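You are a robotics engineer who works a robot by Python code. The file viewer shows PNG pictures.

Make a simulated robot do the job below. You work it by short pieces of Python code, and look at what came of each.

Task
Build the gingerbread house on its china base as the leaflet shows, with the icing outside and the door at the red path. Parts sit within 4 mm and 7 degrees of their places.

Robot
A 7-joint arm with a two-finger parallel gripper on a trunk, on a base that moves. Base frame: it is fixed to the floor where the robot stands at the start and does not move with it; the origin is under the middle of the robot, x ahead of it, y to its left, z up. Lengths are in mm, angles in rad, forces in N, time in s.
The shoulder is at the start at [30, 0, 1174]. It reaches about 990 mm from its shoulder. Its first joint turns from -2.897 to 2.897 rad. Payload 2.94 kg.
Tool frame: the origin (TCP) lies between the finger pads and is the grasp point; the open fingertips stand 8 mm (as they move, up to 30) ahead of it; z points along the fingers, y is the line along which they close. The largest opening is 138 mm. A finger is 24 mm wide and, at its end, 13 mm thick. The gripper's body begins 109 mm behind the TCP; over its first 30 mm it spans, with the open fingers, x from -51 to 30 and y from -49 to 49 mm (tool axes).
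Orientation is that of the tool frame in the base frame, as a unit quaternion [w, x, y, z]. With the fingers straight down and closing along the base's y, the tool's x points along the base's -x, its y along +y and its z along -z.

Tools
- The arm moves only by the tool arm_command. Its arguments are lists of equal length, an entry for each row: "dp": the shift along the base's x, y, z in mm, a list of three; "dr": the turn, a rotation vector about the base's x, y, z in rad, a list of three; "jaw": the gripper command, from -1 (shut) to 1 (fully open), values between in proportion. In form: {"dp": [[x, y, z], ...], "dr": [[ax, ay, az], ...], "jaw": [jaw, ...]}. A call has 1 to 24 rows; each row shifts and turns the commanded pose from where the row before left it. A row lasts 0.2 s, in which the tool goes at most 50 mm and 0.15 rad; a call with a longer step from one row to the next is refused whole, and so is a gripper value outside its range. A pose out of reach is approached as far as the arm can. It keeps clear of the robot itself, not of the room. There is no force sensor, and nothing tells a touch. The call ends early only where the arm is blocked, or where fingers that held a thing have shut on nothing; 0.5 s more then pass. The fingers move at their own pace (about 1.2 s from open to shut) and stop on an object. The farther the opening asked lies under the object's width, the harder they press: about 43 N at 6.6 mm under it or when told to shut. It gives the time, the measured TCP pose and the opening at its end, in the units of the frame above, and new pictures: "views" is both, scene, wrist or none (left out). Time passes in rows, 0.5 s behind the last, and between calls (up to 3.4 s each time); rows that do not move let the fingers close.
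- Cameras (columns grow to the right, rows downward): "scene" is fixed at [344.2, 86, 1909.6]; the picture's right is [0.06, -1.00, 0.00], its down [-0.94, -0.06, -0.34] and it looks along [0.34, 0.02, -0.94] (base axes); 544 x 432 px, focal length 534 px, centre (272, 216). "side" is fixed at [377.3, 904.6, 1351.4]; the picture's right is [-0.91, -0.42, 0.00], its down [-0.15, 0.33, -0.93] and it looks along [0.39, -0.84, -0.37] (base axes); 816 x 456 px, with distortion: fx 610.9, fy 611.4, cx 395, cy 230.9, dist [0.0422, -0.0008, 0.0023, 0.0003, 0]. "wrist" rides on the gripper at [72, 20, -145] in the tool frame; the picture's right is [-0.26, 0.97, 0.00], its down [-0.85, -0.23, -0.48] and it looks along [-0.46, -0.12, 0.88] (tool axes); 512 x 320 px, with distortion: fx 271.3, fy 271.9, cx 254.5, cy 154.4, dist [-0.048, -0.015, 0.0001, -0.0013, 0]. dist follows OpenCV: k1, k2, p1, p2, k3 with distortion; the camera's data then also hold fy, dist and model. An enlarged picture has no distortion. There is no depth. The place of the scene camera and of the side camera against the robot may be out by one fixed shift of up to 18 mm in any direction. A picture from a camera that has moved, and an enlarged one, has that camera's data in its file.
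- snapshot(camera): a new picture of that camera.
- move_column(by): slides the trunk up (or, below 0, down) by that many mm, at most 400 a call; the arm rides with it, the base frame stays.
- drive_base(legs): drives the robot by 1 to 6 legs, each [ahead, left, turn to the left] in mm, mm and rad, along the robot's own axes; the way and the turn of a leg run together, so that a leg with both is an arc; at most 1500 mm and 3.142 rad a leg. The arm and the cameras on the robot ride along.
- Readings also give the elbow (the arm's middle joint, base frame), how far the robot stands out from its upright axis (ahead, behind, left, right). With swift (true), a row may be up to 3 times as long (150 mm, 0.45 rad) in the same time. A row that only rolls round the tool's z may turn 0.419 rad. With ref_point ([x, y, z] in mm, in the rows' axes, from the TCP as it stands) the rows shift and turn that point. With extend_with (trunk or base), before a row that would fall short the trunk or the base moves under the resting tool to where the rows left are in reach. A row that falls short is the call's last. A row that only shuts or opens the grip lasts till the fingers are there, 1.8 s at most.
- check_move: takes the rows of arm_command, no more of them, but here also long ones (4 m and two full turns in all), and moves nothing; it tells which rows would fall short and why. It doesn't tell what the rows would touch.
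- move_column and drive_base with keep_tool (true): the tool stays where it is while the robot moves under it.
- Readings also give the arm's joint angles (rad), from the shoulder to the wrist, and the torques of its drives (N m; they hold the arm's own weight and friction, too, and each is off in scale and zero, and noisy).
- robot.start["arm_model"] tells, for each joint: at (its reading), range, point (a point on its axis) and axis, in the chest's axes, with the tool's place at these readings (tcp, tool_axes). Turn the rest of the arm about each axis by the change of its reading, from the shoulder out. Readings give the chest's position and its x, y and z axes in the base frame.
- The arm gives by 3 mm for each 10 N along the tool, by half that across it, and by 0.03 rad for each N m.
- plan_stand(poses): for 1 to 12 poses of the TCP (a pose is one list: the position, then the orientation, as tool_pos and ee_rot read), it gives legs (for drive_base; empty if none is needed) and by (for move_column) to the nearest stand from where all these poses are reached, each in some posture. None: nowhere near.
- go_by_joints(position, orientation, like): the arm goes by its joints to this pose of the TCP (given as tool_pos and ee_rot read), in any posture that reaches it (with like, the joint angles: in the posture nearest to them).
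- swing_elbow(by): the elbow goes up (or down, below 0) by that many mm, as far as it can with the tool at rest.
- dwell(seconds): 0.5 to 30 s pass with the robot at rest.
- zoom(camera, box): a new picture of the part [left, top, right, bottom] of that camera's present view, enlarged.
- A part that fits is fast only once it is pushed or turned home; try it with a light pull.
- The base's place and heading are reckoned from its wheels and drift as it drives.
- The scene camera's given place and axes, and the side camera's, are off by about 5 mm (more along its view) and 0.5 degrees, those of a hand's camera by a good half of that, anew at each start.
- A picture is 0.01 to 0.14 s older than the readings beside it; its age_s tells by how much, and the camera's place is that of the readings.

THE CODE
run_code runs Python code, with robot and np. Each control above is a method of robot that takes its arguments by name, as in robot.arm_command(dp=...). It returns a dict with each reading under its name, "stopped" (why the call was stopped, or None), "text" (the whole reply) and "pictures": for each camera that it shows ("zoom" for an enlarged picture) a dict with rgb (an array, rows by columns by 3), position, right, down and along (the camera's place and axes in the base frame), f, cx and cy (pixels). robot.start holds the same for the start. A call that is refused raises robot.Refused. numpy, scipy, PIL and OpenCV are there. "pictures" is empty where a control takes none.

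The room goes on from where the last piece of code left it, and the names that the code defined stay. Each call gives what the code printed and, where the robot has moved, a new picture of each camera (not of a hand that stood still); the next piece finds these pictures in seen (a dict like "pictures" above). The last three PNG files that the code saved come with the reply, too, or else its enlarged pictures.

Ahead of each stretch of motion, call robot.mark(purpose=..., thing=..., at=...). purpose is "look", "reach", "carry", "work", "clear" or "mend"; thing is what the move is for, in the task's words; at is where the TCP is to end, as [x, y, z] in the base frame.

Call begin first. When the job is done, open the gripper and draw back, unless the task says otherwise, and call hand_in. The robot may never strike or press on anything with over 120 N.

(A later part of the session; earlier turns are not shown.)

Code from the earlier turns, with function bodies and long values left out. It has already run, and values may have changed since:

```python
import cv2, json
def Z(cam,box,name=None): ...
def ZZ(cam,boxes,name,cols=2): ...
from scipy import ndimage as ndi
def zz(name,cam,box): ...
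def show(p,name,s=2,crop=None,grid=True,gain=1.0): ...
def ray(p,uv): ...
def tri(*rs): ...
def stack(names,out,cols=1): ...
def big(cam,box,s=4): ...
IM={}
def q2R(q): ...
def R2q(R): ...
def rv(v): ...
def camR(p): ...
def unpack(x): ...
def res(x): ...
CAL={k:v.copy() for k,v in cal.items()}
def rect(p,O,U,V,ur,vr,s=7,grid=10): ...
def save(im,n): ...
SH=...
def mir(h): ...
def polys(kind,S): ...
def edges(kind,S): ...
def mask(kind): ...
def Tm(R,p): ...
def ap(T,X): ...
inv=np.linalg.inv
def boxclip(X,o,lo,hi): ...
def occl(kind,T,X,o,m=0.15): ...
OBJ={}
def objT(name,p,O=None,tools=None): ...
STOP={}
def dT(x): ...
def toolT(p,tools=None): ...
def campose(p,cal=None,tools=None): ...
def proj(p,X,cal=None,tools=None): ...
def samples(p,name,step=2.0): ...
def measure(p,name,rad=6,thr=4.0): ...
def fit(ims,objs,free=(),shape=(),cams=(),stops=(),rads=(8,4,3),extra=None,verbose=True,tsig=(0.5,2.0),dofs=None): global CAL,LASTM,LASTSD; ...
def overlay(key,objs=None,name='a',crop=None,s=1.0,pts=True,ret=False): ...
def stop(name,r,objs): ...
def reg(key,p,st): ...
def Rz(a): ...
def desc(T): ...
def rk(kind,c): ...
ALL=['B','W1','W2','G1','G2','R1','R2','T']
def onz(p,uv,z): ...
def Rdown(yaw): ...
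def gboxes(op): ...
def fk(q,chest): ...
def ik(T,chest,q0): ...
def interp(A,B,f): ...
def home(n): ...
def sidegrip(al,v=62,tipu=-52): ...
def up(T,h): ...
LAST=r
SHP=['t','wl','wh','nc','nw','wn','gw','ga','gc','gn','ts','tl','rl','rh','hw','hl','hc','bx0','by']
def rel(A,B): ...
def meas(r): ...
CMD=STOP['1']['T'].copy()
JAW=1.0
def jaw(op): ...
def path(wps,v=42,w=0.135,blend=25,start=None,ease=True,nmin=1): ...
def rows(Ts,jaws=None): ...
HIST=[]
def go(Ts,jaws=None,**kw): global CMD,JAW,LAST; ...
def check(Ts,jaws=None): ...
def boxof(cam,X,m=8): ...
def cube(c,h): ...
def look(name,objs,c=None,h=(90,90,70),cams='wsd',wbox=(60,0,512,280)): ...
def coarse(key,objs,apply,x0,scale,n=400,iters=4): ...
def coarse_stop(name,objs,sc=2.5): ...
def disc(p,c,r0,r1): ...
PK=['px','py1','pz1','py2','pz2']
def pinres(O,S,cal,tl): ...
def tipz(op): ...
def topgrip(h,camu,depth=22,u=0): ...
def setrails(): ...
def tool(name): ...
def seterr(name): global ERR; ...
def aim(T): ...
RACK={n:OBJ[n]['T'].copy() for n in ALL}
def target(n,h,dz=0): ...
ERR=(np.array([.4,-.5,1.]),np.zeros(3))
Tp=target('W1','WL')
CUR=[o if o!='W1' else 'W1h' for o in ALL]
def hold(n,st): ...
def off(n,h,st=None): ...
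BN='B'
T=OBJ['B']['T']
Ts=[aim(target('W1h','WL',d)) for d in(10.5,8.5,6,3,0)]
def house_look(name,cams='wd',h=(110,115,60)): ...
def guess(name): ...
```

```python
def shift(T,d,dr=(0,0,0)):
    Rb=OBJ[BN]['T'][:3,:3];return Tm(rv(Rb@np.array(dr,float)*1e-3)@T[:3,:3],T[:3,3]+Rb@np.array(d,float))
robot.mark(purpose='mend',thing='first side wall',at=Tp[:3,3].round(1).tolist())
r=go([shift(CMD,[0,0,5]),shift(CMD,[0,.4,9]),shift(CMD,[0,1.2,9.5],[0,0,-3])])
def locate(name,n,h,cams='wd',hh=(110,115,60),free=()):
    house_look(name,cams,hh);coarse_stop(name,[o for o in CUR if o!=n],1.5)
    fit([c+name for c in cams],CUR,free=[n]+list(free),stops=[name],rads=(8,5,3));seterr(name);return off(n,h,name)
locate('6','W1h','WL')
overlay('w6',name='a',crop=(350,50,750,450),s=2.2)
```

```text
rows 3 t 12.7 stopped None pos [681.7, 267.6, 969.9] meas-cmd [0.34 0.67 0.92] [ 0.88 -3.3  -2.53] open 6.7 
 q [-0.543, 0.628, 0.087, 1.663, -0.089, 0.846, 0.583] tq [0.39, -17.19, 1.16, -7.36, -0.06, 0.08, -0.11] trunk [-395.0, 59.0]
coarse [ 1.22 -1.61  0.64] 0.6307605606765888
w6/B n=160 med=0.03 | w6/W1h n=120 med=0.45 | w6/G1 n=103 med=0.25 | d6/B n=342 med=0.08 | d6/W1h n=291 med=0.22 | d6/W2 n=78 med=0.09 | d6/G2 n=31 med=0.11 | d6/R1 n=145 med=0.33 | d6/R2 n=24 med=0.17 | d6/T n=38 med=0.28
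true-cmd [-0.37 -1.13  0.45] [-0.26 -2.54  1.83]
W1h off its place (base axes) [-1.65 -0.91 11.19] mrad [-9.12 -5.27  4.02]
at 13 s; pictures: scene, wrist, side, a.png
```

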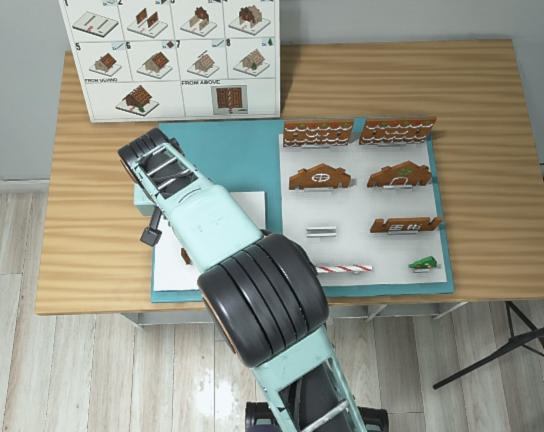

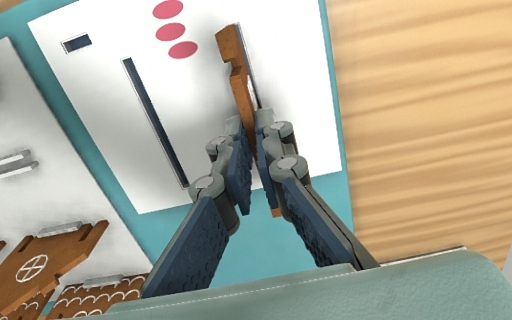

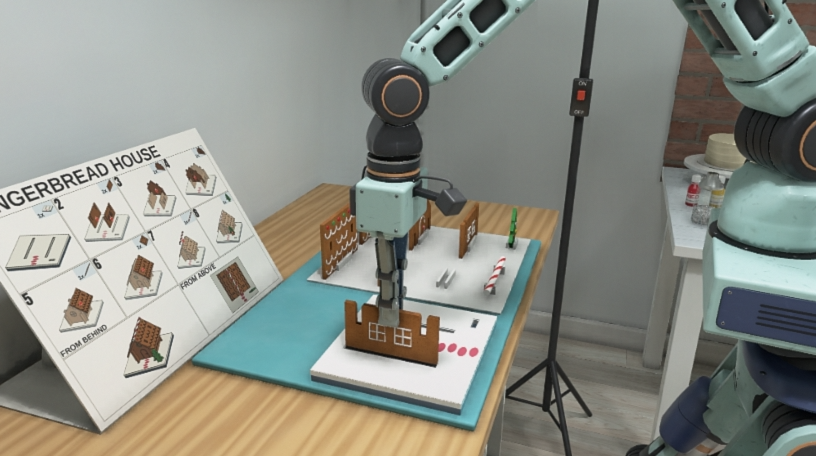

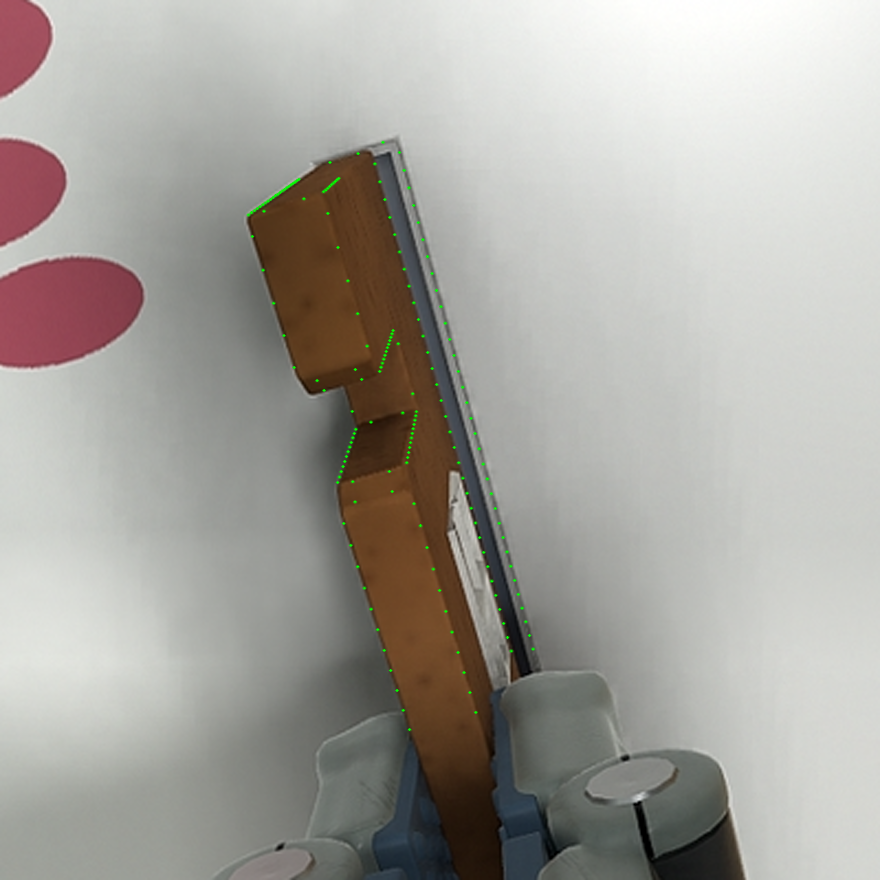

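```python
def jacob(q):
    F,_=fk(q,[217.5,-30.7,1174]);J=[]
    for i in range(7):
        y=np.array(q,float);y[i]+=1e-5;a,b=rel(F,fk(y,[217.5,-30.7,1174])[0]);J.append(np.r_[a*1e-3,b]/1e-5)
    return np.array(J).T
def errtable():
    E=[];Qs=[]
    for c,r in HIST:
        s=[k for k in STOP if STOP[k]['r']['t']==r['t']]
        if not s: continue
        a,b=rel(c,tool(s[0]));F=fk(r['joint angles'],r['chest position'])[0];a2,b2=rel(F,tool(s[0]));a3,b3=rel(meas(r),tool(s[0]))
        E.append(np.r_[a,b*1e3]);Qs.append(r['joint angles']);print(s[0],'true-cmd',E[-1],'true-fk',a2,b2*1e3,'true-read',a3,b3*1e3)
    return np.array(E),np.array(Qs)
E,Qs=errtable()
for i in range(1,len(E)):
    print('dq moved',(Qs[i]-Qs[i-1])*1e3,' change of error in joints',np.linalg.pinv(jacob(Qs[i]))@(E[i]-E[i-1]))
print(np.linalg.svd(jacob(Qs[-1]))[2][-1]);print(jacob(Qs[-1]))
```

```text
2 true-cmd [ 0.41  0.11 -0.04 -3.55  3.49  2.37] true-fk [-0.02  0.64 -0.96] [-1.82  0.07  3.45] true-read [-0.72  0.36 -0.87] [-3.37  0.12  3.17]
3 true-cmd [ 0.27 -0.5   0.27  2.92 -1.72 -2.63] true-fk [-0.19  0.58 -0.42] [-1.28 -1.14  2.52] true-read [-0.71  0.18  1.06] [-1.44 -2.04  2.51]
4 true-cmd [ 1.6   0.44 -1.38  2.67  3.4  -6.84] true-fk [-0.61 -0.26 -0.76] [-2.16  3.22  2.35] true-read [-0.01 -0.26  0.65] [-0.84  4.8   1.37]
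5 true-cmd [ 1.46 -0.93  6.99  0.18  3.65 -1.3 ] true-fk [-2.81 -0.44  0.38] [0.51 1.39 5.63] true-read [-0.27 -0.99 -0.32] [-0.41  0.95  2.26]
6 true-cmd [-0.37 -1.13  0.45 -0.26 -2.54  1.83] true-fk [-0.28 -1.81 -0.08] [-0.61  2.1   3.37] true-read [-0.71 -1.8  -0.47] [-1.14  0.77  4.35]
dq moved [ -17.   79.  -28.   19.  -35. -102.   29.]  change of error in joints [ 8.   -3.65  2.91  6.09  6.17 -8.8  -4.09]
dq moved [-772.   94. -279. -288.  201.  143. 1938.]  change of error in joints [  1.14   9.05   0.29 -10.83   2.81   6.06   0.86]
dq moved [ -7.  12.  -4.  -2. -12.  -3.   0.]  change of error in joints [  2.09 -14.62   1.41  -2.24  -0.83  18.49  -6.29]
dq moved [ -7. -14.  -2.  12.  -2.  -4.   5.]  change of error in joints [ -5.18   3.88  -2.55  15.71  -5.52 -24.26   4.81]
[ 0.46  0.02  0.63 -0.   -0.5   0.03  0.37]
[[ 0.3  -0.18 -0.3  -0.4  -0.13 -0.21 -0.  ]
 [-0.44 -0.11  0.46 -0.26  0.16 -0.17  0.  ]
 [ 0.   -0.53  0.02 -0.29 -0.   -0.   -0.  ]
 [ 0.   -0.52  0.5  -0.57  0.6  -0.62  0.02]
 [ 0.    0.86  0.3   0.82  0.46  0.78 -0.01]
 [-1.   -0.    0.81  0.05 -0.66 -0.02 -1.  ]]
at 13 s; pictures: none, as the robot has not moved
```

```python
ERR=(np.array([.5,-.75,-.3]),np.array([.6,.5,-1.])*1e-3)
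robot.mark(purpose='carry',thing='first side wall',at=target('W1h','WL')[:3,3].round(1).tolist())
r=go([aim(target('W1h','WL',d)) for d in(10.5,9,7.3,5.5)])
locate('7','W1h','WL')
overlay('w7',name='a',crop=(350,50,750,450),s=2.2,objs=[])
```

```text
rows 4 t 13.8 stopped None pos [684.4, 267.7, 964.7] meas-cmd [1.89 0.74 0.65] [-0.78 -8.03 -7.31] open 6.7 
 q [-0.536, 0.637, 0.089, 1.665, -0.082, 0.833, 0.583] tq [0.53, -17.37, 1.42, -6.71, 0.02, -0.03, -0.13] trunk [-395.0, 59.0]
coarse [ 1.95 -1.58  0.31] 0.4916452772492231
w7/B n=152 med=0.04 | w7/W1h n=86 med=0.42 | w7/G1 n=98 med=0.31 | d7/B n=343 med=0.08 | d7/W1h n=222 med=0.19 | d7/W2 n=65 med=0.08 | d7/G2 n=34 med=0.13 | d7/R1 n=141 med=0.34 | d7/R2 n=11 med=0.15 | d7/T n=38 med=0.31
true-cmd [ 0.1  -1.04  0.39] [ 1.15 -3.99 -5.72]
W1h off its place (base axes) [ 0.03 -0.47  6.52] mrad [-4.49 -6.95 -3.74]
at 14 s; pictures: scene, wrist, side, a.png
```

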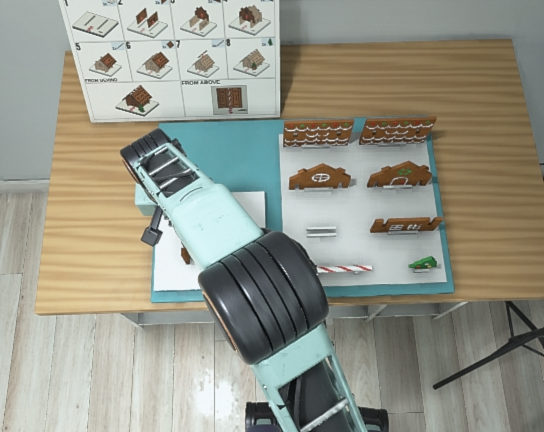

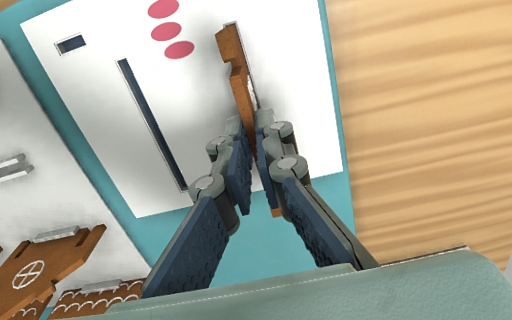

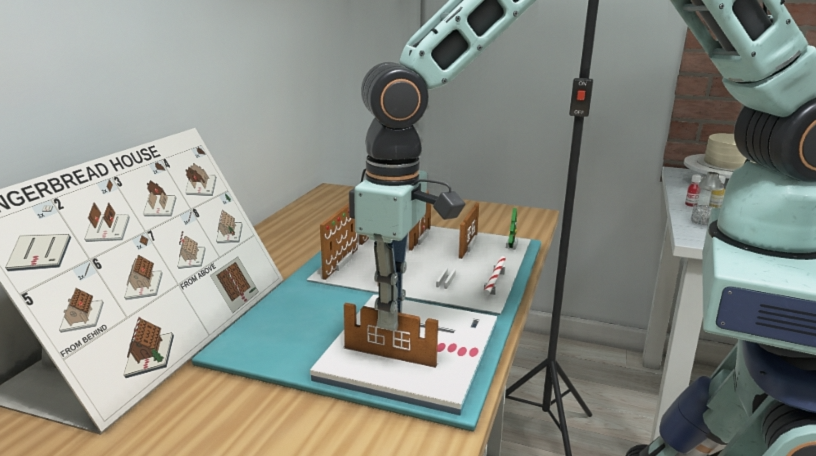

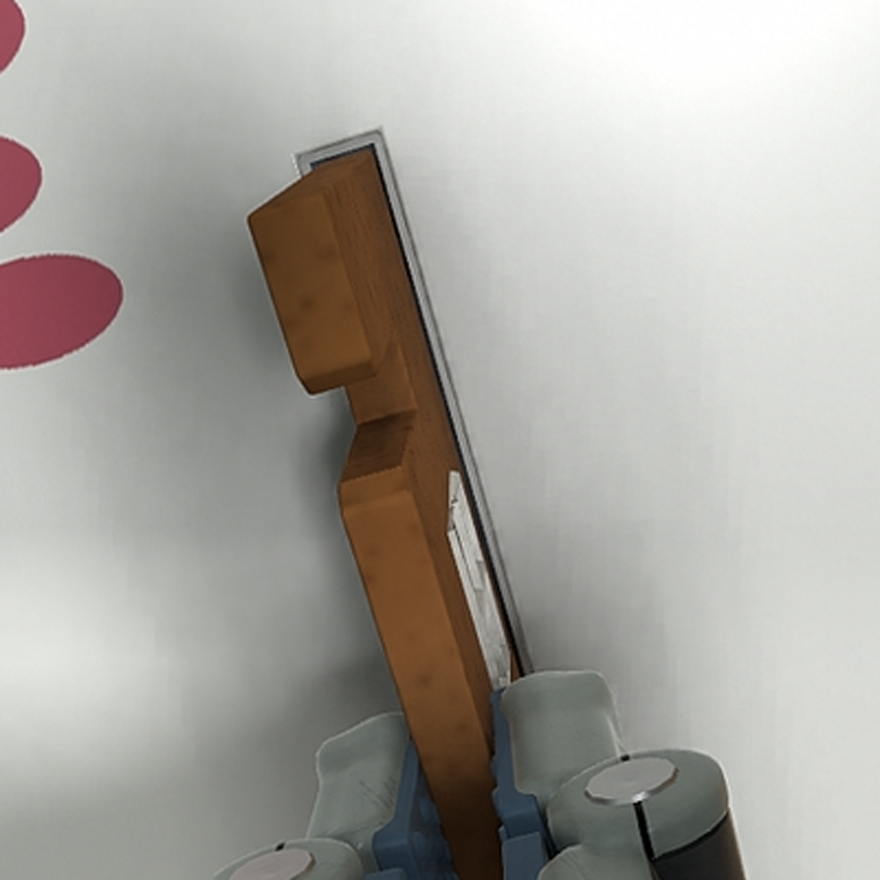

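```python
ERR=(np.array([.3,-.95,.1]),np.array([1,-2.,-4.])*1e-3)
r=go([aim(target('W1h','WL',d)) for d in(4.5,2,-.5)])
locate('8','W1h','WL')
```

```text
rows 3 t 14.6 stopped None pos [683.1, 268.3, 958.3] meas-cmd [0.31 1.25 0.98] [-1.25 -3.2  -1.32] open 6.7 
 q [-0.531, 0.651, 0.093, 1.66, -0.08, 0.831, 0.571] tq [-0.17, -17.64, 1.15, -6.4, -0.12, -0.04, -0.17] trunk [-395.0, 59.0]
coarse [ 0.83 -2.31 -0.32] 0.5945016883012495
w8/B n=146 med=0.03 | w8/W1h n=89 med=0.39 | w8/G1 n=92 med=0.33 | d8/B n=353 med=0.08 | d8/W1h n=218 med=0.22 | d8/W2 n=53 med=0.07 | d8/G2 n=31 med=0.15 | d8/R1 n=136 med=0.33 | d8/T n=38 med=0.30
true-cmd [-0.05 -1.15  1.35] [-4.04 -0.79  0.37]
W1h off its place (base axes) [-0.5  -0.51  1.15] mrad [-5.16  2.04  4.17]
at 15 s; pictures: scene, wrist, side, 254_zoom.png, 255_zoom.png, 256_zoom.png
```

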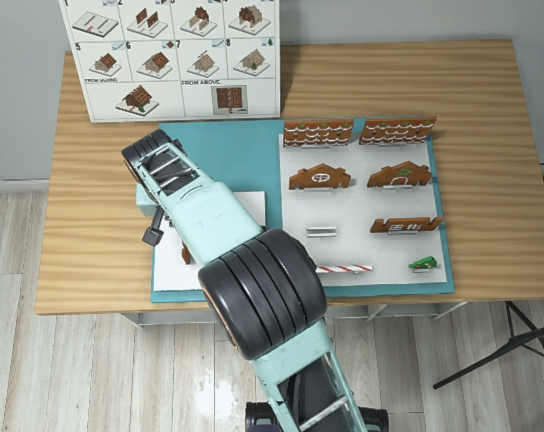

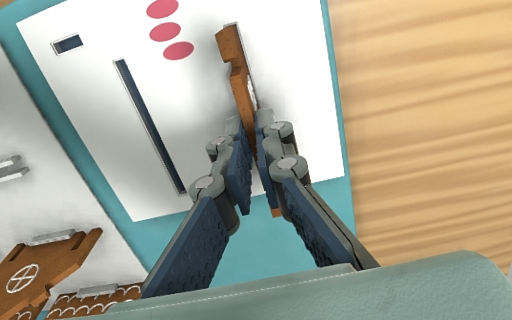

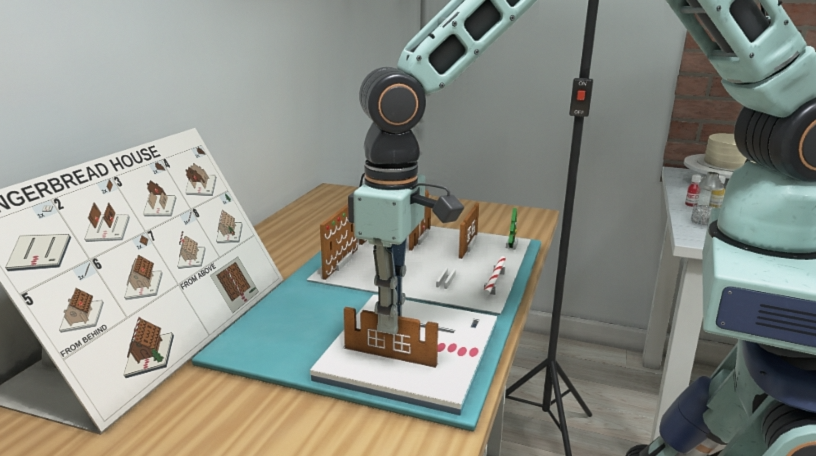

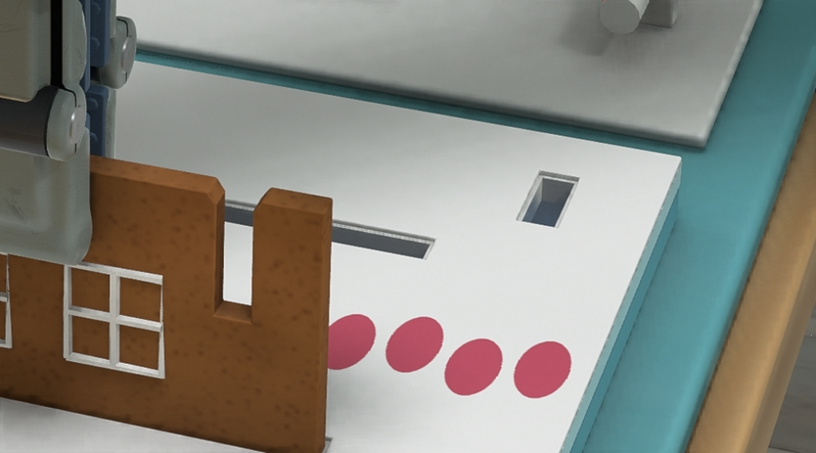

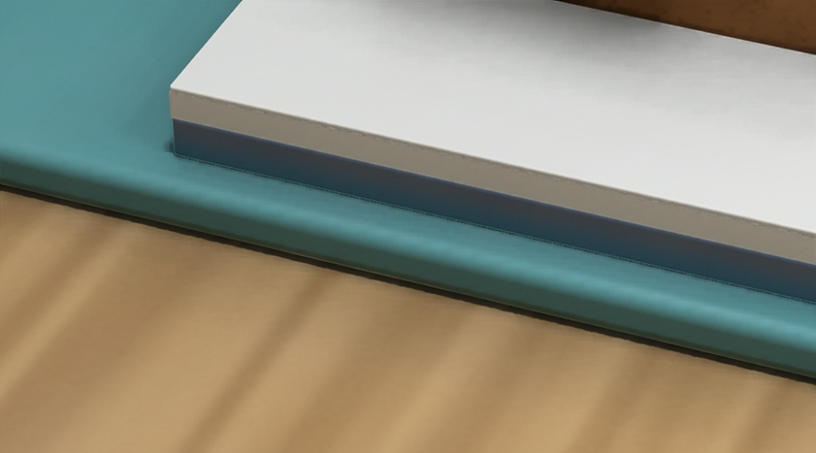

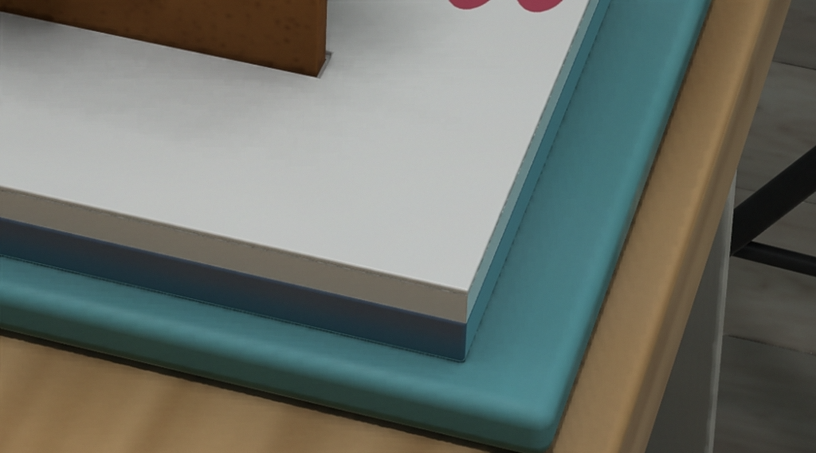

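```python
def release(n,h,st):
    OBJ[h+'p']=dict(kind=OBJ[n]['kind'],T=OBJ[BN]['T']@home(h));CUR[CUR.index(n)]=h+'p'
def L(T): return T[:3,3].round(1).tolist()
T1=shift(CMD,[0.1,0.2,-1.2])
robot.mark(purpose='clear',thing='first side wall',at=L(up(T1,36)))
r=go([T1,T1,up(T1,12),up(T1,36)],[JAW]+[jaw(28)]*3)
release('W1h','WL','8')
ERR=(np.array([.4,-.4,0]),np.zeros(3))
Tg=OBJ['W2']['T']@topgrip(SH['wh'],-1,21)
Ts=path([up(CMD,14),aim(up(Tg,52)),aim(up(Tg,30))],blend=14);check(Ts)
robot.mark(purpose='reach',thing='second side wall',at=L(Tg))
r=go(Ts)
def prelook(name,free=(),hh=(110,115,60),cams='wsd'):
    house_look(name,cams,hh);coarse_stop(name,CUR,1.5)
    fit([c+name for c in cams],CUR,free=list(free),stops=[name],rads=(10,6,3));seterr(name)
prelook('9',['WLp']);off('WLp','WL')
overlay('w9',name='a',s=.7);overlay('s9',name='b',s=1)
```

```text
rows 4 t 16.2 stopped None pos [681.5, 268.6, 992.4] meas-cmd [-1.37  1.34  0.28] [-5.15 -5.38 -1.33] open 28.2 
 q [-0.529, 0.597, 0.098, 1.639, -0.073, 0.904, 0.567] tq [0.67, -16.7, 1.46, -7.21, -0.02, 0.1, -0.08] trunk [-395.0, 59.0]
14 every row is in reach
rows 14 t 19.5 stopped None pos [718.1, -161.7, 984.0] meas-cmd [1.93 0.86 1.19] [ 1.41  1.65 -4.37] open 28.2 
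 q [0.005, 0.55, -0.346, 1.792, 0.239, 0.841, 1.026] tq [-0.05, -15.57, -1.34, -6.29, -0.02, -0.06, -0.12] trunk [-395.0, 59.0]
coarse [-0.95  0.65  0.76] 0.8831729593383791
w9/W2 n=200 med=0.18 | w9/G2 n=246 med=0.23 | w9/R2 n=73 med=0.07 | w9/T n=45 med=0.63 | s9/B n=407 med=0.09 | s9/WLp n=238 med=0.22 | d9/B n=388 med=0.08 | d9/WLp n=257 med=0.27 | d9/W2 n=104 med=0.11 | d9/G1 n=202 med=0.23 | d9/G2 n=76 med=0.16 | d9/R1 n=162 med=0.29 | d9/R2 n=56 med=0.26 | d9/T n=38 med=0.27
true-cmd [2.67 0.18 0.51] [ 0.84  2.59 -3.76]
WLp off its place (base axes) [-0.53 -0.36  0.32] mrad [-2.47 -0.51  4.31]
at 20 s; pictures: scene, wrist, side, a.png, b.png
```

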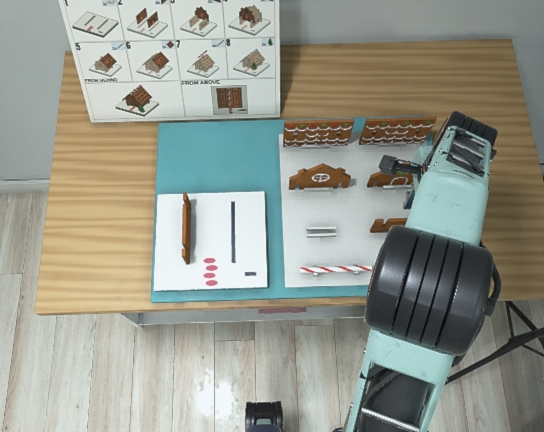

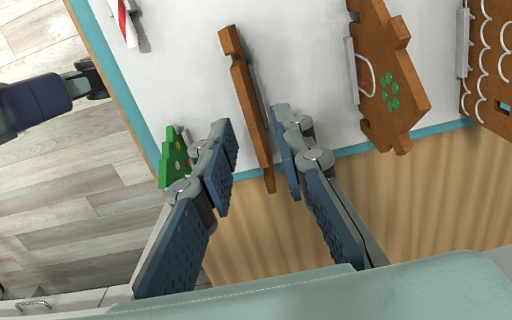

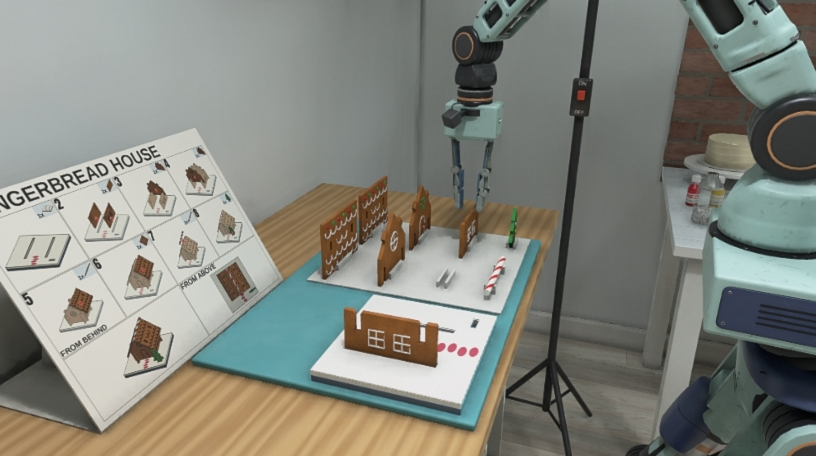

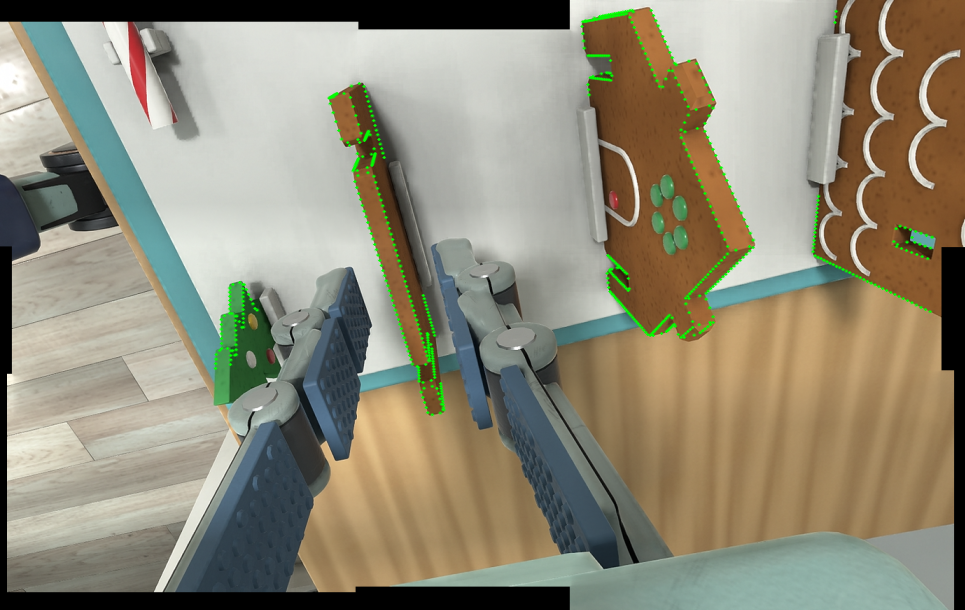

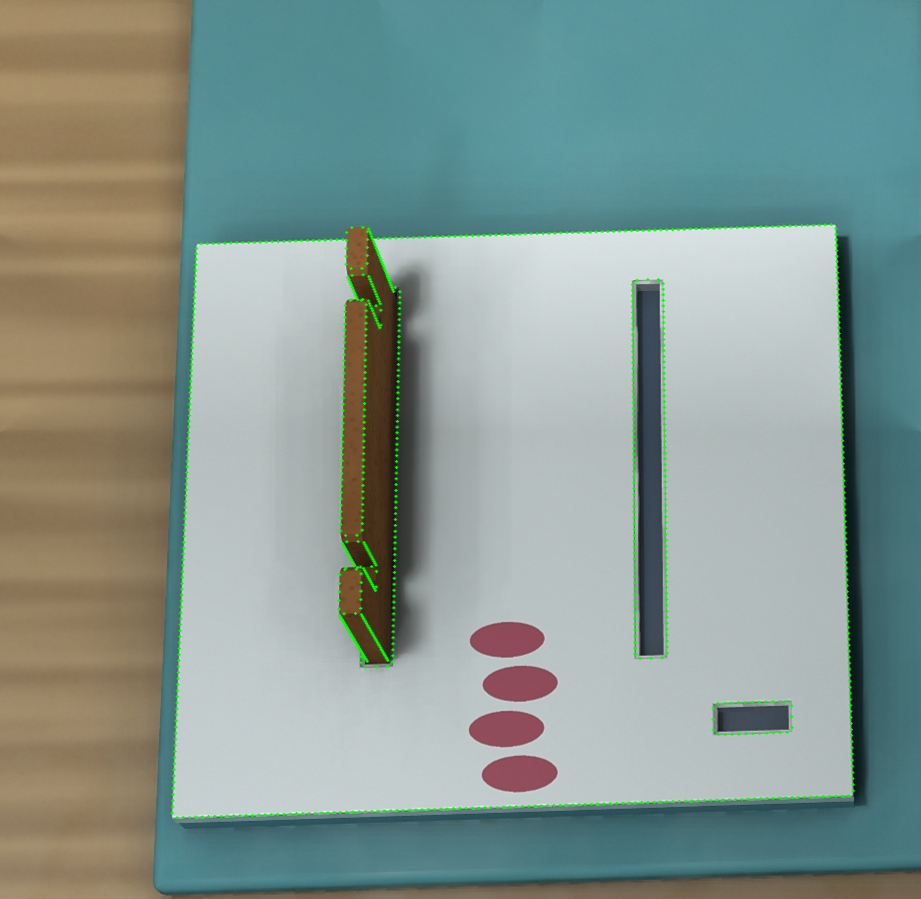

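```python
fit(['w0','w1','w2','w3','w4','w6','w7','w8','w9','s9','d9','s0','d0'],ALL+['WLp'],free=ALL+['WLp'],cams=['scene','side','wrist'],stops=list('012346789'),shape=PK,rads=(3,),extra=pinres,verbose=False)
print(CAL);E,Qs=errtable();off('WLp','WL');seterr('9');setrails()
EM=np.array([.6,-.2,0,0,0,-2.])
def blend(k=.6):
    global ERR;ERR=(k*ERR[0]+(1-k)*EM[:3],k*ERR[1]+(1-k)*EM[3:]*1e-3)
blend(.5)
Tg=OBJ['W2']['T']@topgrip(SH['wh'],-1,21)
Ts=path([aim(up(Tg,20)),aim(Tg)],v=16,blend=6);n=len(Ts)
r=go(Ts+[Ts[-1]],[JAW]*n+[jaw(1)])
stop('10',LAST,CUR);reg('w10',big('wrist',[60,0,512,280],3),'10');coarse_stop('10',CUR,1.5)
fit(['w10'],[o for o in CUR if o!='W2'],stops=['10'],rads=(6,3));hold('W2','10');fit(['w10'],['W2h'],free=['W2h'],rads=(6,3),dofs={'W2h':[0,2,3,4]})
print(OBJ['W2h']['T'].round(3).tolist());overlay('w10',name='a',s=.6)
```

```text
{'scene': array([  4.29, -14.92,   8.29,   0.54,   4.2 ,   9.71]), 'side': array([-3.64, -3.01,  9.35, -7.77, -0.57, -4.44]), 'wrist': array([ 0.23,  0.45,  0.43,  3.75, -1.36,  3.2 ])}
2 true-cmd [ 0.51  0.95  0.03 -3.3   3.54  2.43] true-fk [ 0.08  1.48 -0.89] [-1.57  0.13  3.51] true-read [-0.62  1.2  -0.8 ] [-3.12  0.17  3.23]
3 true-cmd [ 0.41  0.35  0.38  2.45 -0.68 -2.45] true-fk [-0.06  1.43 -0.3 ] [-1.75 -0.1   2.7 ] true-read [-0.57  1.03  1.18] [-1.9 -1.   2.7]
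4 true-cmd [ 1.83  1.13 -1.21  3.79  2.22 -6.01] true-fk [-0.37  0.43 -0.59] [-1.04  2.04  3.17] true-read [0.22 0.43 0.83] [0.27 3.61 2.19]
5 true-cmd [ 1.46 -0.93  6.99  0.18  3.65 -1.3 ] true-fk [-2.81 -0.44  0.38] [0.51 1.39 5.63] true-read [-0.27 -0.99 -0.32] [-0.41  0.95  2.26]
6 true-cmd [ 0.14 -0.31  0.52 -0.09 -2.77  1.78] true-fk [ 0.23 -0.99 -0.  ] [-0.45  1.87  3.33] true-read [-0.2  -0.98 -0.4 ] [-0.98  0.53  4.31]
7 true-cmd [ 0.73 -0.2   0.44  1.18 -3.92 -6.08] true-fk [ 0.8  -0.53  0.15] [1.19 0.72 4.05] true-read [-1.16 -0.94 -0.21] [1.97 4.11 1.23]
8 true-cmd [ 0.35 -0.27  1.34 -4.53 -1.21  0.55] true-fk [ 0.89 -0.51  0.09] [-0.61  0.28  4.09] true-read [ 0.04 -1.52  0.37] [-3.29  1.99  1.86]
9 true-cmd [ 2.66  0.88  0.64  0.65  2.65 -3.73] true-fk [ 0.95  0.36 -0.64] [1.28 1.95 3.61] true-read [ 0.73  0.01 -0.55] [-0.76  1.    0.63]
WLp off its place (base axes) [-0.52 -0.37  0.32] mrad [-2.44 -0.54  4.36]
true-cmd [2.66 0.88 0.64] [ 0.65  2.65 -3.73]
rows 3 t 21.0 stopped None pos [716.2, -160.6, 951.8] meas-cmd [ 1.31  1.95 -0.77] [-0.92 -2.2  -3.63] open 7.0 
 q [0.021, 0.593, -0.325, 1.829, 0.265, 0.756, 1.0] tq [0.64, -15.91, -0.93, -6.73, 0.05, -0.01, -0.11] trunk [-395.0, 59.0]
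coarse [-0.16 -0.26  0.04] 1.0140673789818528
w10/G2 n=254 med=0.30 | w10/R2 n=33 med=0.10 | w10/T n=66 med=0.24
w10/W2h n=123 med=0.14
[[-1.0, -0.0, 0.002, -1.546], [-0.002, -0.007, -1.0, 0.373], [0.0, -1.0, 0.007, 73.616], [0.0, 0.0, 0.0, 1.0]]
at 21 s; pictures: scene, wrist, side, a.png
```

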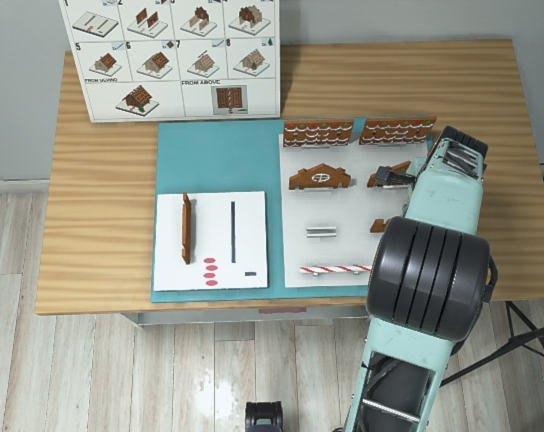

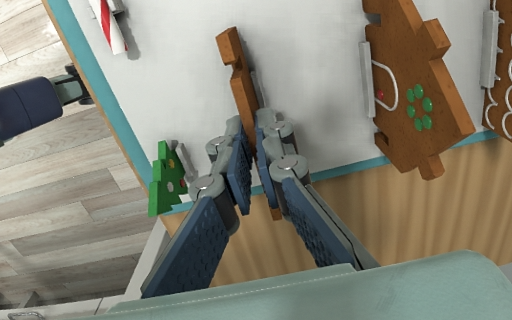

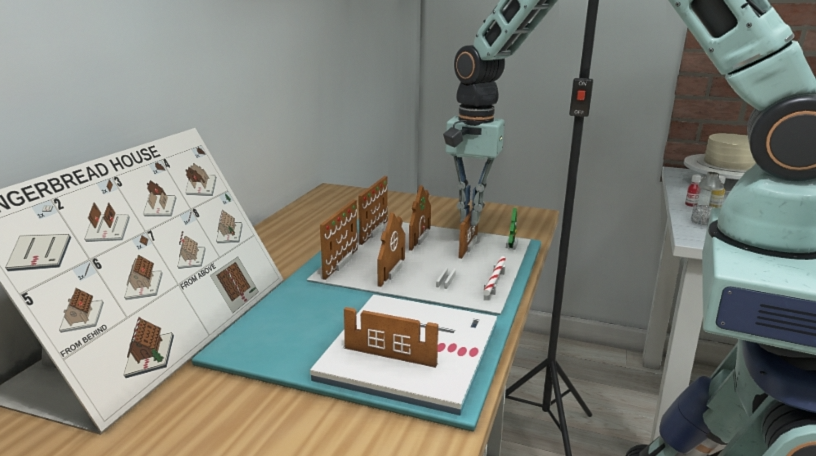

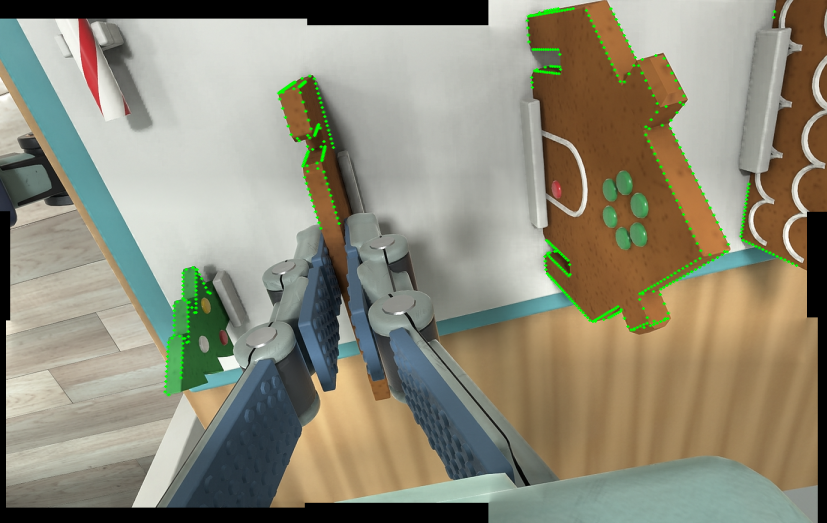

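```python
def sdf(kind,T,X):
    Y=ap(inv(T),X)
    if kind=='B':
        q=np.maximum(np.array([SH['bx0'],-SH['by'],-18])-Y,Y-np.array([SH['bx1'],SH['by'],0]));return np.linalg.norm(np.maximum(q,0),axis=1)+np.minimum(q.max(1),0)
    u=np.clip(Y[:,0],-79.5,79.5);v=np.clip(Y[:,1],-4.5,124.5)
    d=-mask(kind)[np.round((v+5)*10).astype(int),np.round((u+80)*10).astype(int)]+np.hypot(Y[:,0]-u,Y[:,1]-v);e=abs(Y[:,2])-SH['t']/2
    return np.hypot(np.maximum(d,0),np.maximum(e,0))+np.minimum(np.maximum(d,e),0)
def ppts(kind):
    E=edges(kind,SH);return np.concatenate([np.linspace(a,b,max(2,int(np.linalg.norm(b-a)/3))) for a,b in E])
def gpts(op):
    g=op/2;Bx=[((-51,-49,-185),(36,49,-105)),((-45,-50,-310),(45,50,-185)),((30,0,-185),(112,48,-138))]
    for s in(1,-1):
        for y0,y1,x,z0,z1 in[(g,g+13,12,-1,28.5),(g+1,g+22,14,-57,-1),(g+4,max(g+24,38),14,-108,-57)]: Bx.append(((-x,min(s*y0,s*y1),z0),(x,max(s*y0,s*y1),z1)))
    return np.concatenate([np.stack(np.meshgrid(*[np.linspace(l,h,max(2,int((h-l)/(4 if hi[2]>-60 else 10))+1)) for l,h in zip(lo,hi)]),-1).reshape(-1,3) for lo,hi in Bx])
def clear(Ts,held=None,op=7,skip=(),start=None,objs=None,quiet=False):
    A=CMD if start is None else start;out=[];Gp=gpts(op);objs=[o for o in(objs or CUR) if o!=held and o not in skip]
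    Hp=ap(OBJ[held]['T'],ppts(OBJ[held]['kind'])) if held else None
    for T in Ts:
        bg=(999,'');bh=(999,'')
        for f in(.25,.5,.75,1):
            M=interp(A,T,f);X=ap(M,Gp);bg=min([bg,(X[:,2].min()-878,'tray')]+[(sdf(OBJ[o]['kind'],OBJ[o]['T'],X).min(),o) for o in objs])
            if held:
                X=ap(M,Hp);c=[(sdf(OBJ[o]['kind'],OBJ[o]['T'],X).min(),o) for o in objs]
                c+=[(sdf(OBJ[held]['kind'],M@OBJ[held]['T'],ap(OBJ[o]['T'],ppts(OBJ[o]['kind']))).min(),o) for o in objs if OBJ[o]['kind']!='B']
                bh=min([bh]+c)
        out.append('%s g%.0f%s'%(T[:3,3].round().astype(int).tolist(),*bg)+(' p%.1f%s low%.0f'%(*bh,ap(T,Hp)[:,2].min()-878) if held else ''));A=T
    print('\n'.join(out))
EM=np.array([1.,.5,0,0,0,-2.]);blend(0)
Tp=target('W2h','WR');Th=aim(target('W2h','WR',7.7+3.5))
Ts=path([up(CMD,52),up(Th,22),up(Th,4)],blend=20)+[Th];check(Ts);clear(Ts,'W2h')
robot.mark(purpose='carry',thing='second side wall',at=L(Tp))
r=go(Ts)
locate('11','W2h','WR')
overlay('w11',name='a',crop=(350,50,750,450),s=2)
```

```text
15 every row is in reach
[715, -163, 976] g51T p71.2T low24
[714, -147, 1004] g58T p71.9T low52
[712, -118, 1003] g72T p75.4T low51
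[709, -89, 1001] g78G2 p71.4G2 low50
[707, -60, 1000] g79G1 p63.1G2 low48
[705, -31, 999] g73G1 p58.0G2 low47
[703, -2, 998] g68G1 p48.6G1 low46
[701, 27, 996] g69G1 p42.5G1 low45
[698, 56, 995] g75G1 p37.1B low43
[696, 85, 994] g75B p29.4B low42
[694, 114, 993] g73B p28.1B low41
[692, 143, 991] g72B p26.9B low40
[690, 172, 987] g68B p22.9B low36
[689, 177, 972] g52B p7.5B low20
[689, 177, 968] g48B p3.5B low16
rows 15 t 24.5 stopped None pos [690.3, 176.3, 968.6] meas-cmd [ 1.21 -0.87  0.59] [ 1.37  0.44 -8.65] open 7.0 
 q [-0.384, 0.553, 0.073, 1.801, -0.065, 0.791, 0.41] tq [0.58, -15.3, 1.63, -6.94, 0.13, 0.05, -0.06] trunk [-395.0, 59.0]
coarse [ 0.1   0.97 -0.21] 0.6956267958269855
w11/B n=165 med=0.04 | w11/WLp n=215 med=0.21 | w11/W2h n=135 med=0.48 | w11/G1 n=47 med=0.08 | d11/B n=311 med=0.11 | d11/WLp n=261 med=0.32 | d11/W2h n=237 med=0.32 | d11/G1 n=112 med=0.29 | d11/R1 n=161 med=0.27 | d11/R2 n=55 med=0.23 | d11/T n=37 med=0.34
true-cmd [0.93 0.18 0.75] [-0.88  0.65 -5.81]
W2h off its place (base axes) [-0.42  0.82 11.57] mrad [17.85  3.59 -6.2 ]
at 24 s; pictures: scene, wrist, side, a.png
```

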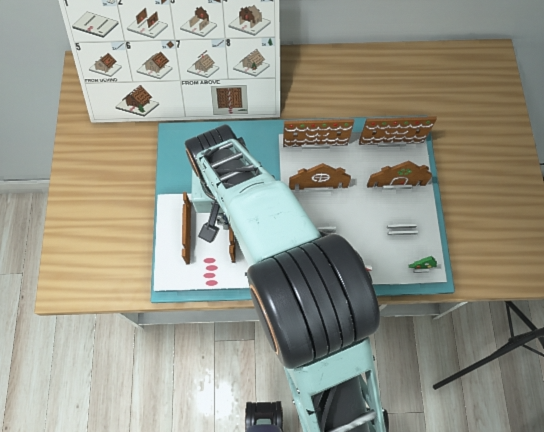

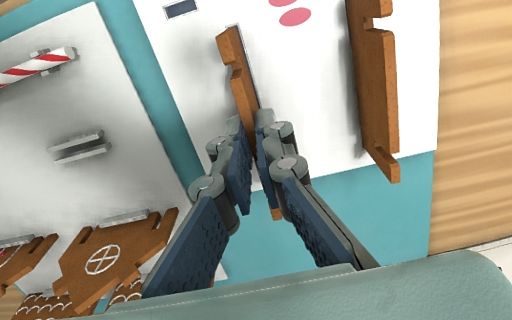

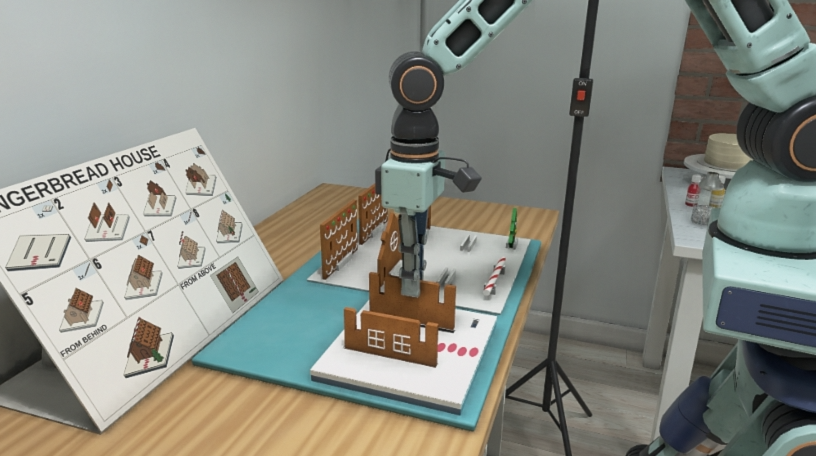

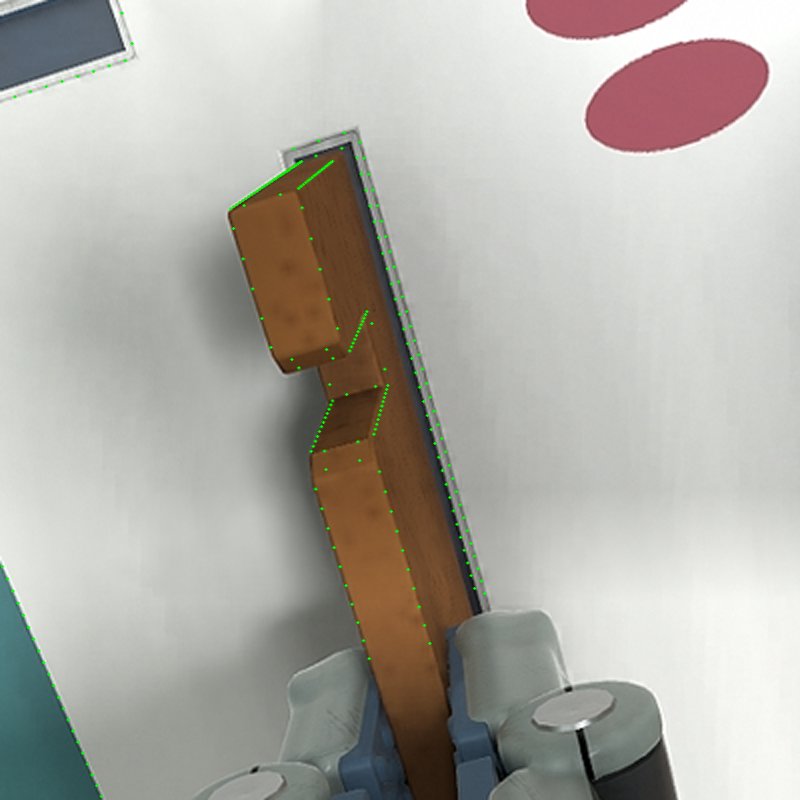

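```python
def measure(p,name,rad=6,thr=3.5):
    I,F,uv,N=samples(p,name)
    if len(I)==0: return None
    kind=OBJ[name]['kind']
    s=np.arange(-rad-3,rad+3.01,.5);a=np.arange(-2,2.1,1.);Tn=np.c_[N[:,1],-N[:,0]]
    G=(uv[:,None,None]+N[:,None,None]*s[None,:,None,None]+Tn[:,None,None]*a[None,None,:,None]-.5).astype(np.float32).reshape(len(I),-1,2)
    v=cv2.remap(p['rgb'],G[...,0],G[...,1],cv2.INTER_LINEAR,borderMode=cv2.BORDER_REPLICATE).astype(float).reshape(len(I),len(s),len(a),3).mean(2)
    g=np.linalg.norm(ndi.gaussian_filter1d(v,1.6,axis=1,order=1),axis=2)*2
    pk=np.zeros_like(g,bool);pk[:,6:-6]=(g[:,6:-6]>=g[:,5:-7])&(g[:,6:-6]>g[:,7:-5])&(g[:,6:-6]>thr)
    if kind=='T': own=(v[...,1]>1.25*v[...,0]+3)&(v[...,1]>1.2*v[...,2]+3)
    elif kind=='B': own=(v.min(2)>110)&(v.max(2)<1.2*v.min(2))
    else: own=(v[...,0]>1.2*v[...,1]+2)&(v[...,0]>1.6*v[...,2]+2)
    A=np.roll(own,5,1);Bq=np.roll(own,-5,1);pk&=A|Bq
    if kind!='B':
        # the side on which the part itself lies has to show the part's colour
        o,R=campose(p);T=objT(name,p)
        for sg,side in((-1,A),(1,Bq)):
            w=uv+sg*2.5*N;d=np.c_[(w[:,0]-p['cx'])/p['f'],(w[:,1]-p['cy'])/p['f'],np.ones(len(w))]@R.T
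            pk&=side|~occl(kind,T,o+d*2000,o,0.0)[:,None]
    pk&=g>0.45*ndi.maximum_filter1d(np.where(pk,g,0),15,axis=1)
    sc=np.where(pk,np.sqrt(g)*np.exp(-.5*(s/(rad*.6))**2),0);j=sc.argmax(1);i=np.arange(len(I));ok=sc[i,j]>0;j=np.clip(j,1,len(s)-2)
    off=s[j]+.25*(g[i,j-1]-g[i,j+1])/np.minimum(g[i,j-1]-2*g[i,j]+g[i,j+1],-1e-6)
    dd=uv[:,None]-uv[None];near=(abs((dd*N[:,None]).sum(2))<3.5)&(abs((dd*Tn[:,None]).sum(2))<8)&(I[:,None]!=I[None])&(abs(N@N.T)>.9)
    ok&=~near.any(1)
    if kind=='B': ok&=I<4
    if not ok.any(): return None
    return dict(p=p,name=name,I=I[ok],F=F[ok],uv=(uv+N*off[:,None])[ok],N=N[ok])
def square(n):
    T=OBJ[n]['T'].copy();nn=np.array([0,np.sign(T[1,2]),0]);u=T[:3,0].copy();u[1]=0;u/=np.linalg.norm(u)
    T[:3,:3]=np.array([u,np.cross(nn,u),nn]).T;T[1,3]=0;OBJ[n]['T']=T
square('W1h');fit(['w4','d4'],STOP['4']['objs'],free=['W1h'],stops=['4'],rads=(8,5,3),verbose=False);off('W1h','WL','4');seterr('4')
square('W2h');fit(['w11','d11'],CUR,free=['W2h'],stops=['11'],rads=(8,5,3));seterr('11');off('W2h','WR','11');print(OBJ['W2h']['T'].round(3).tolist())
overlay('w11',name='a',crop=(350,50,750,450),s=2)
```

```text
W1h off its place (base axes) [ 1.19  0.64 13.27] mrad [ 7.97  1.95 -9.36]
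true-cmd [-4.21 89.99  3.39] [  9.04  -4.78 -13.25]
w11/B n=165 med=0.03 | w11/WLp n=215 med=0.22 | w11/W2h n=130 med=0.22 | w11/G1 n=47 med=0.12 | d11/B n=311 med=0.11 | d11/WLp n=266 med=0.33 | d11/W2h n=237 med=0.25 | d11/G1 n=113 med=0.29 | d11/R1 n=161 med=0.27 | d11/R2 n=57 med=0.23 | d11/T n=28 med=0.28
true-cmd [0.9  0.17 0.76] [-0.81  0.54 -5.78]
W2h off its place (base axes) [-0.12 -0.59 11.6 ] mrad [-4.16  0.03 -4.09]
[[-1.0, 0.001, 0.002, -1.594], [-0.002, -0.004, -1.0, 0.168], [-0.0, -1.0, 0.004, 73.978], [0.0, 0.0, 0.0, 1.0]]
at 24 s; pictures: a.png
```

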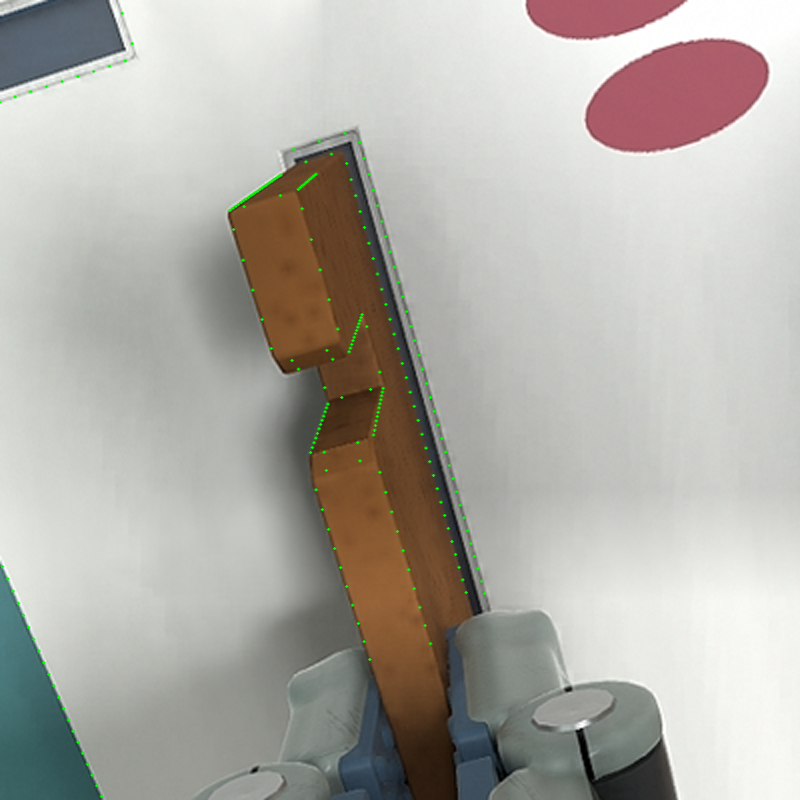

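```python
SH['sd']=7.5
blend(.7)
r=go([aim(target('W2h','WR',d)) for d in(10,8,6,4)])
locate('12','W2h','WR');overlay('w12',name='a',crop=(350,50,750,450),s=1.2)
```

```text
rows 4 t 25.6 stopped None pos [691.2, 178.3, 961.0] meas-cmd [2.05 0.95 0.15] [-6.53 -0.23 -3.62] open 7.0 
 q [-0.384, 0.567, 0.073, 1.803, -0.066, 0.777, 0.405] tq [0.78, -16.6, 0.87, -6.4, -0.01, 0.0, -0.12] trunk [-395.0, 59.0]
coarse [ 0.71 -0.47 -0.3 ] 0.6771343409079248
w12/B n=163 med=0.04 | w12/WLp n=213 med=0.20 | w12/W2h n=88 med=0.39 | w12/G1 n=43 med=0.15 | d12/B n=312 med=0.11 | d12/WLp n=265 med=0.32 | d12/W2h n=224 med=0.21 | d12/G1 n=116 med=0.26 | d12/G2 n=1 med=0.03 | d12/R1 n=158 med=0.26 | d12/R2 n=57 med=0.28 | d12/T n=28 med=0.27
true-cmd [1.3  0.42 0.47] [-5.07  0.96 -0.49]
W2h off its place (base axes) [ 0.37 -0.43  4.21] mrad [-8.14 -0.53  4.54]
at 26 s; pictures: scene, wrist, side, a.png
```

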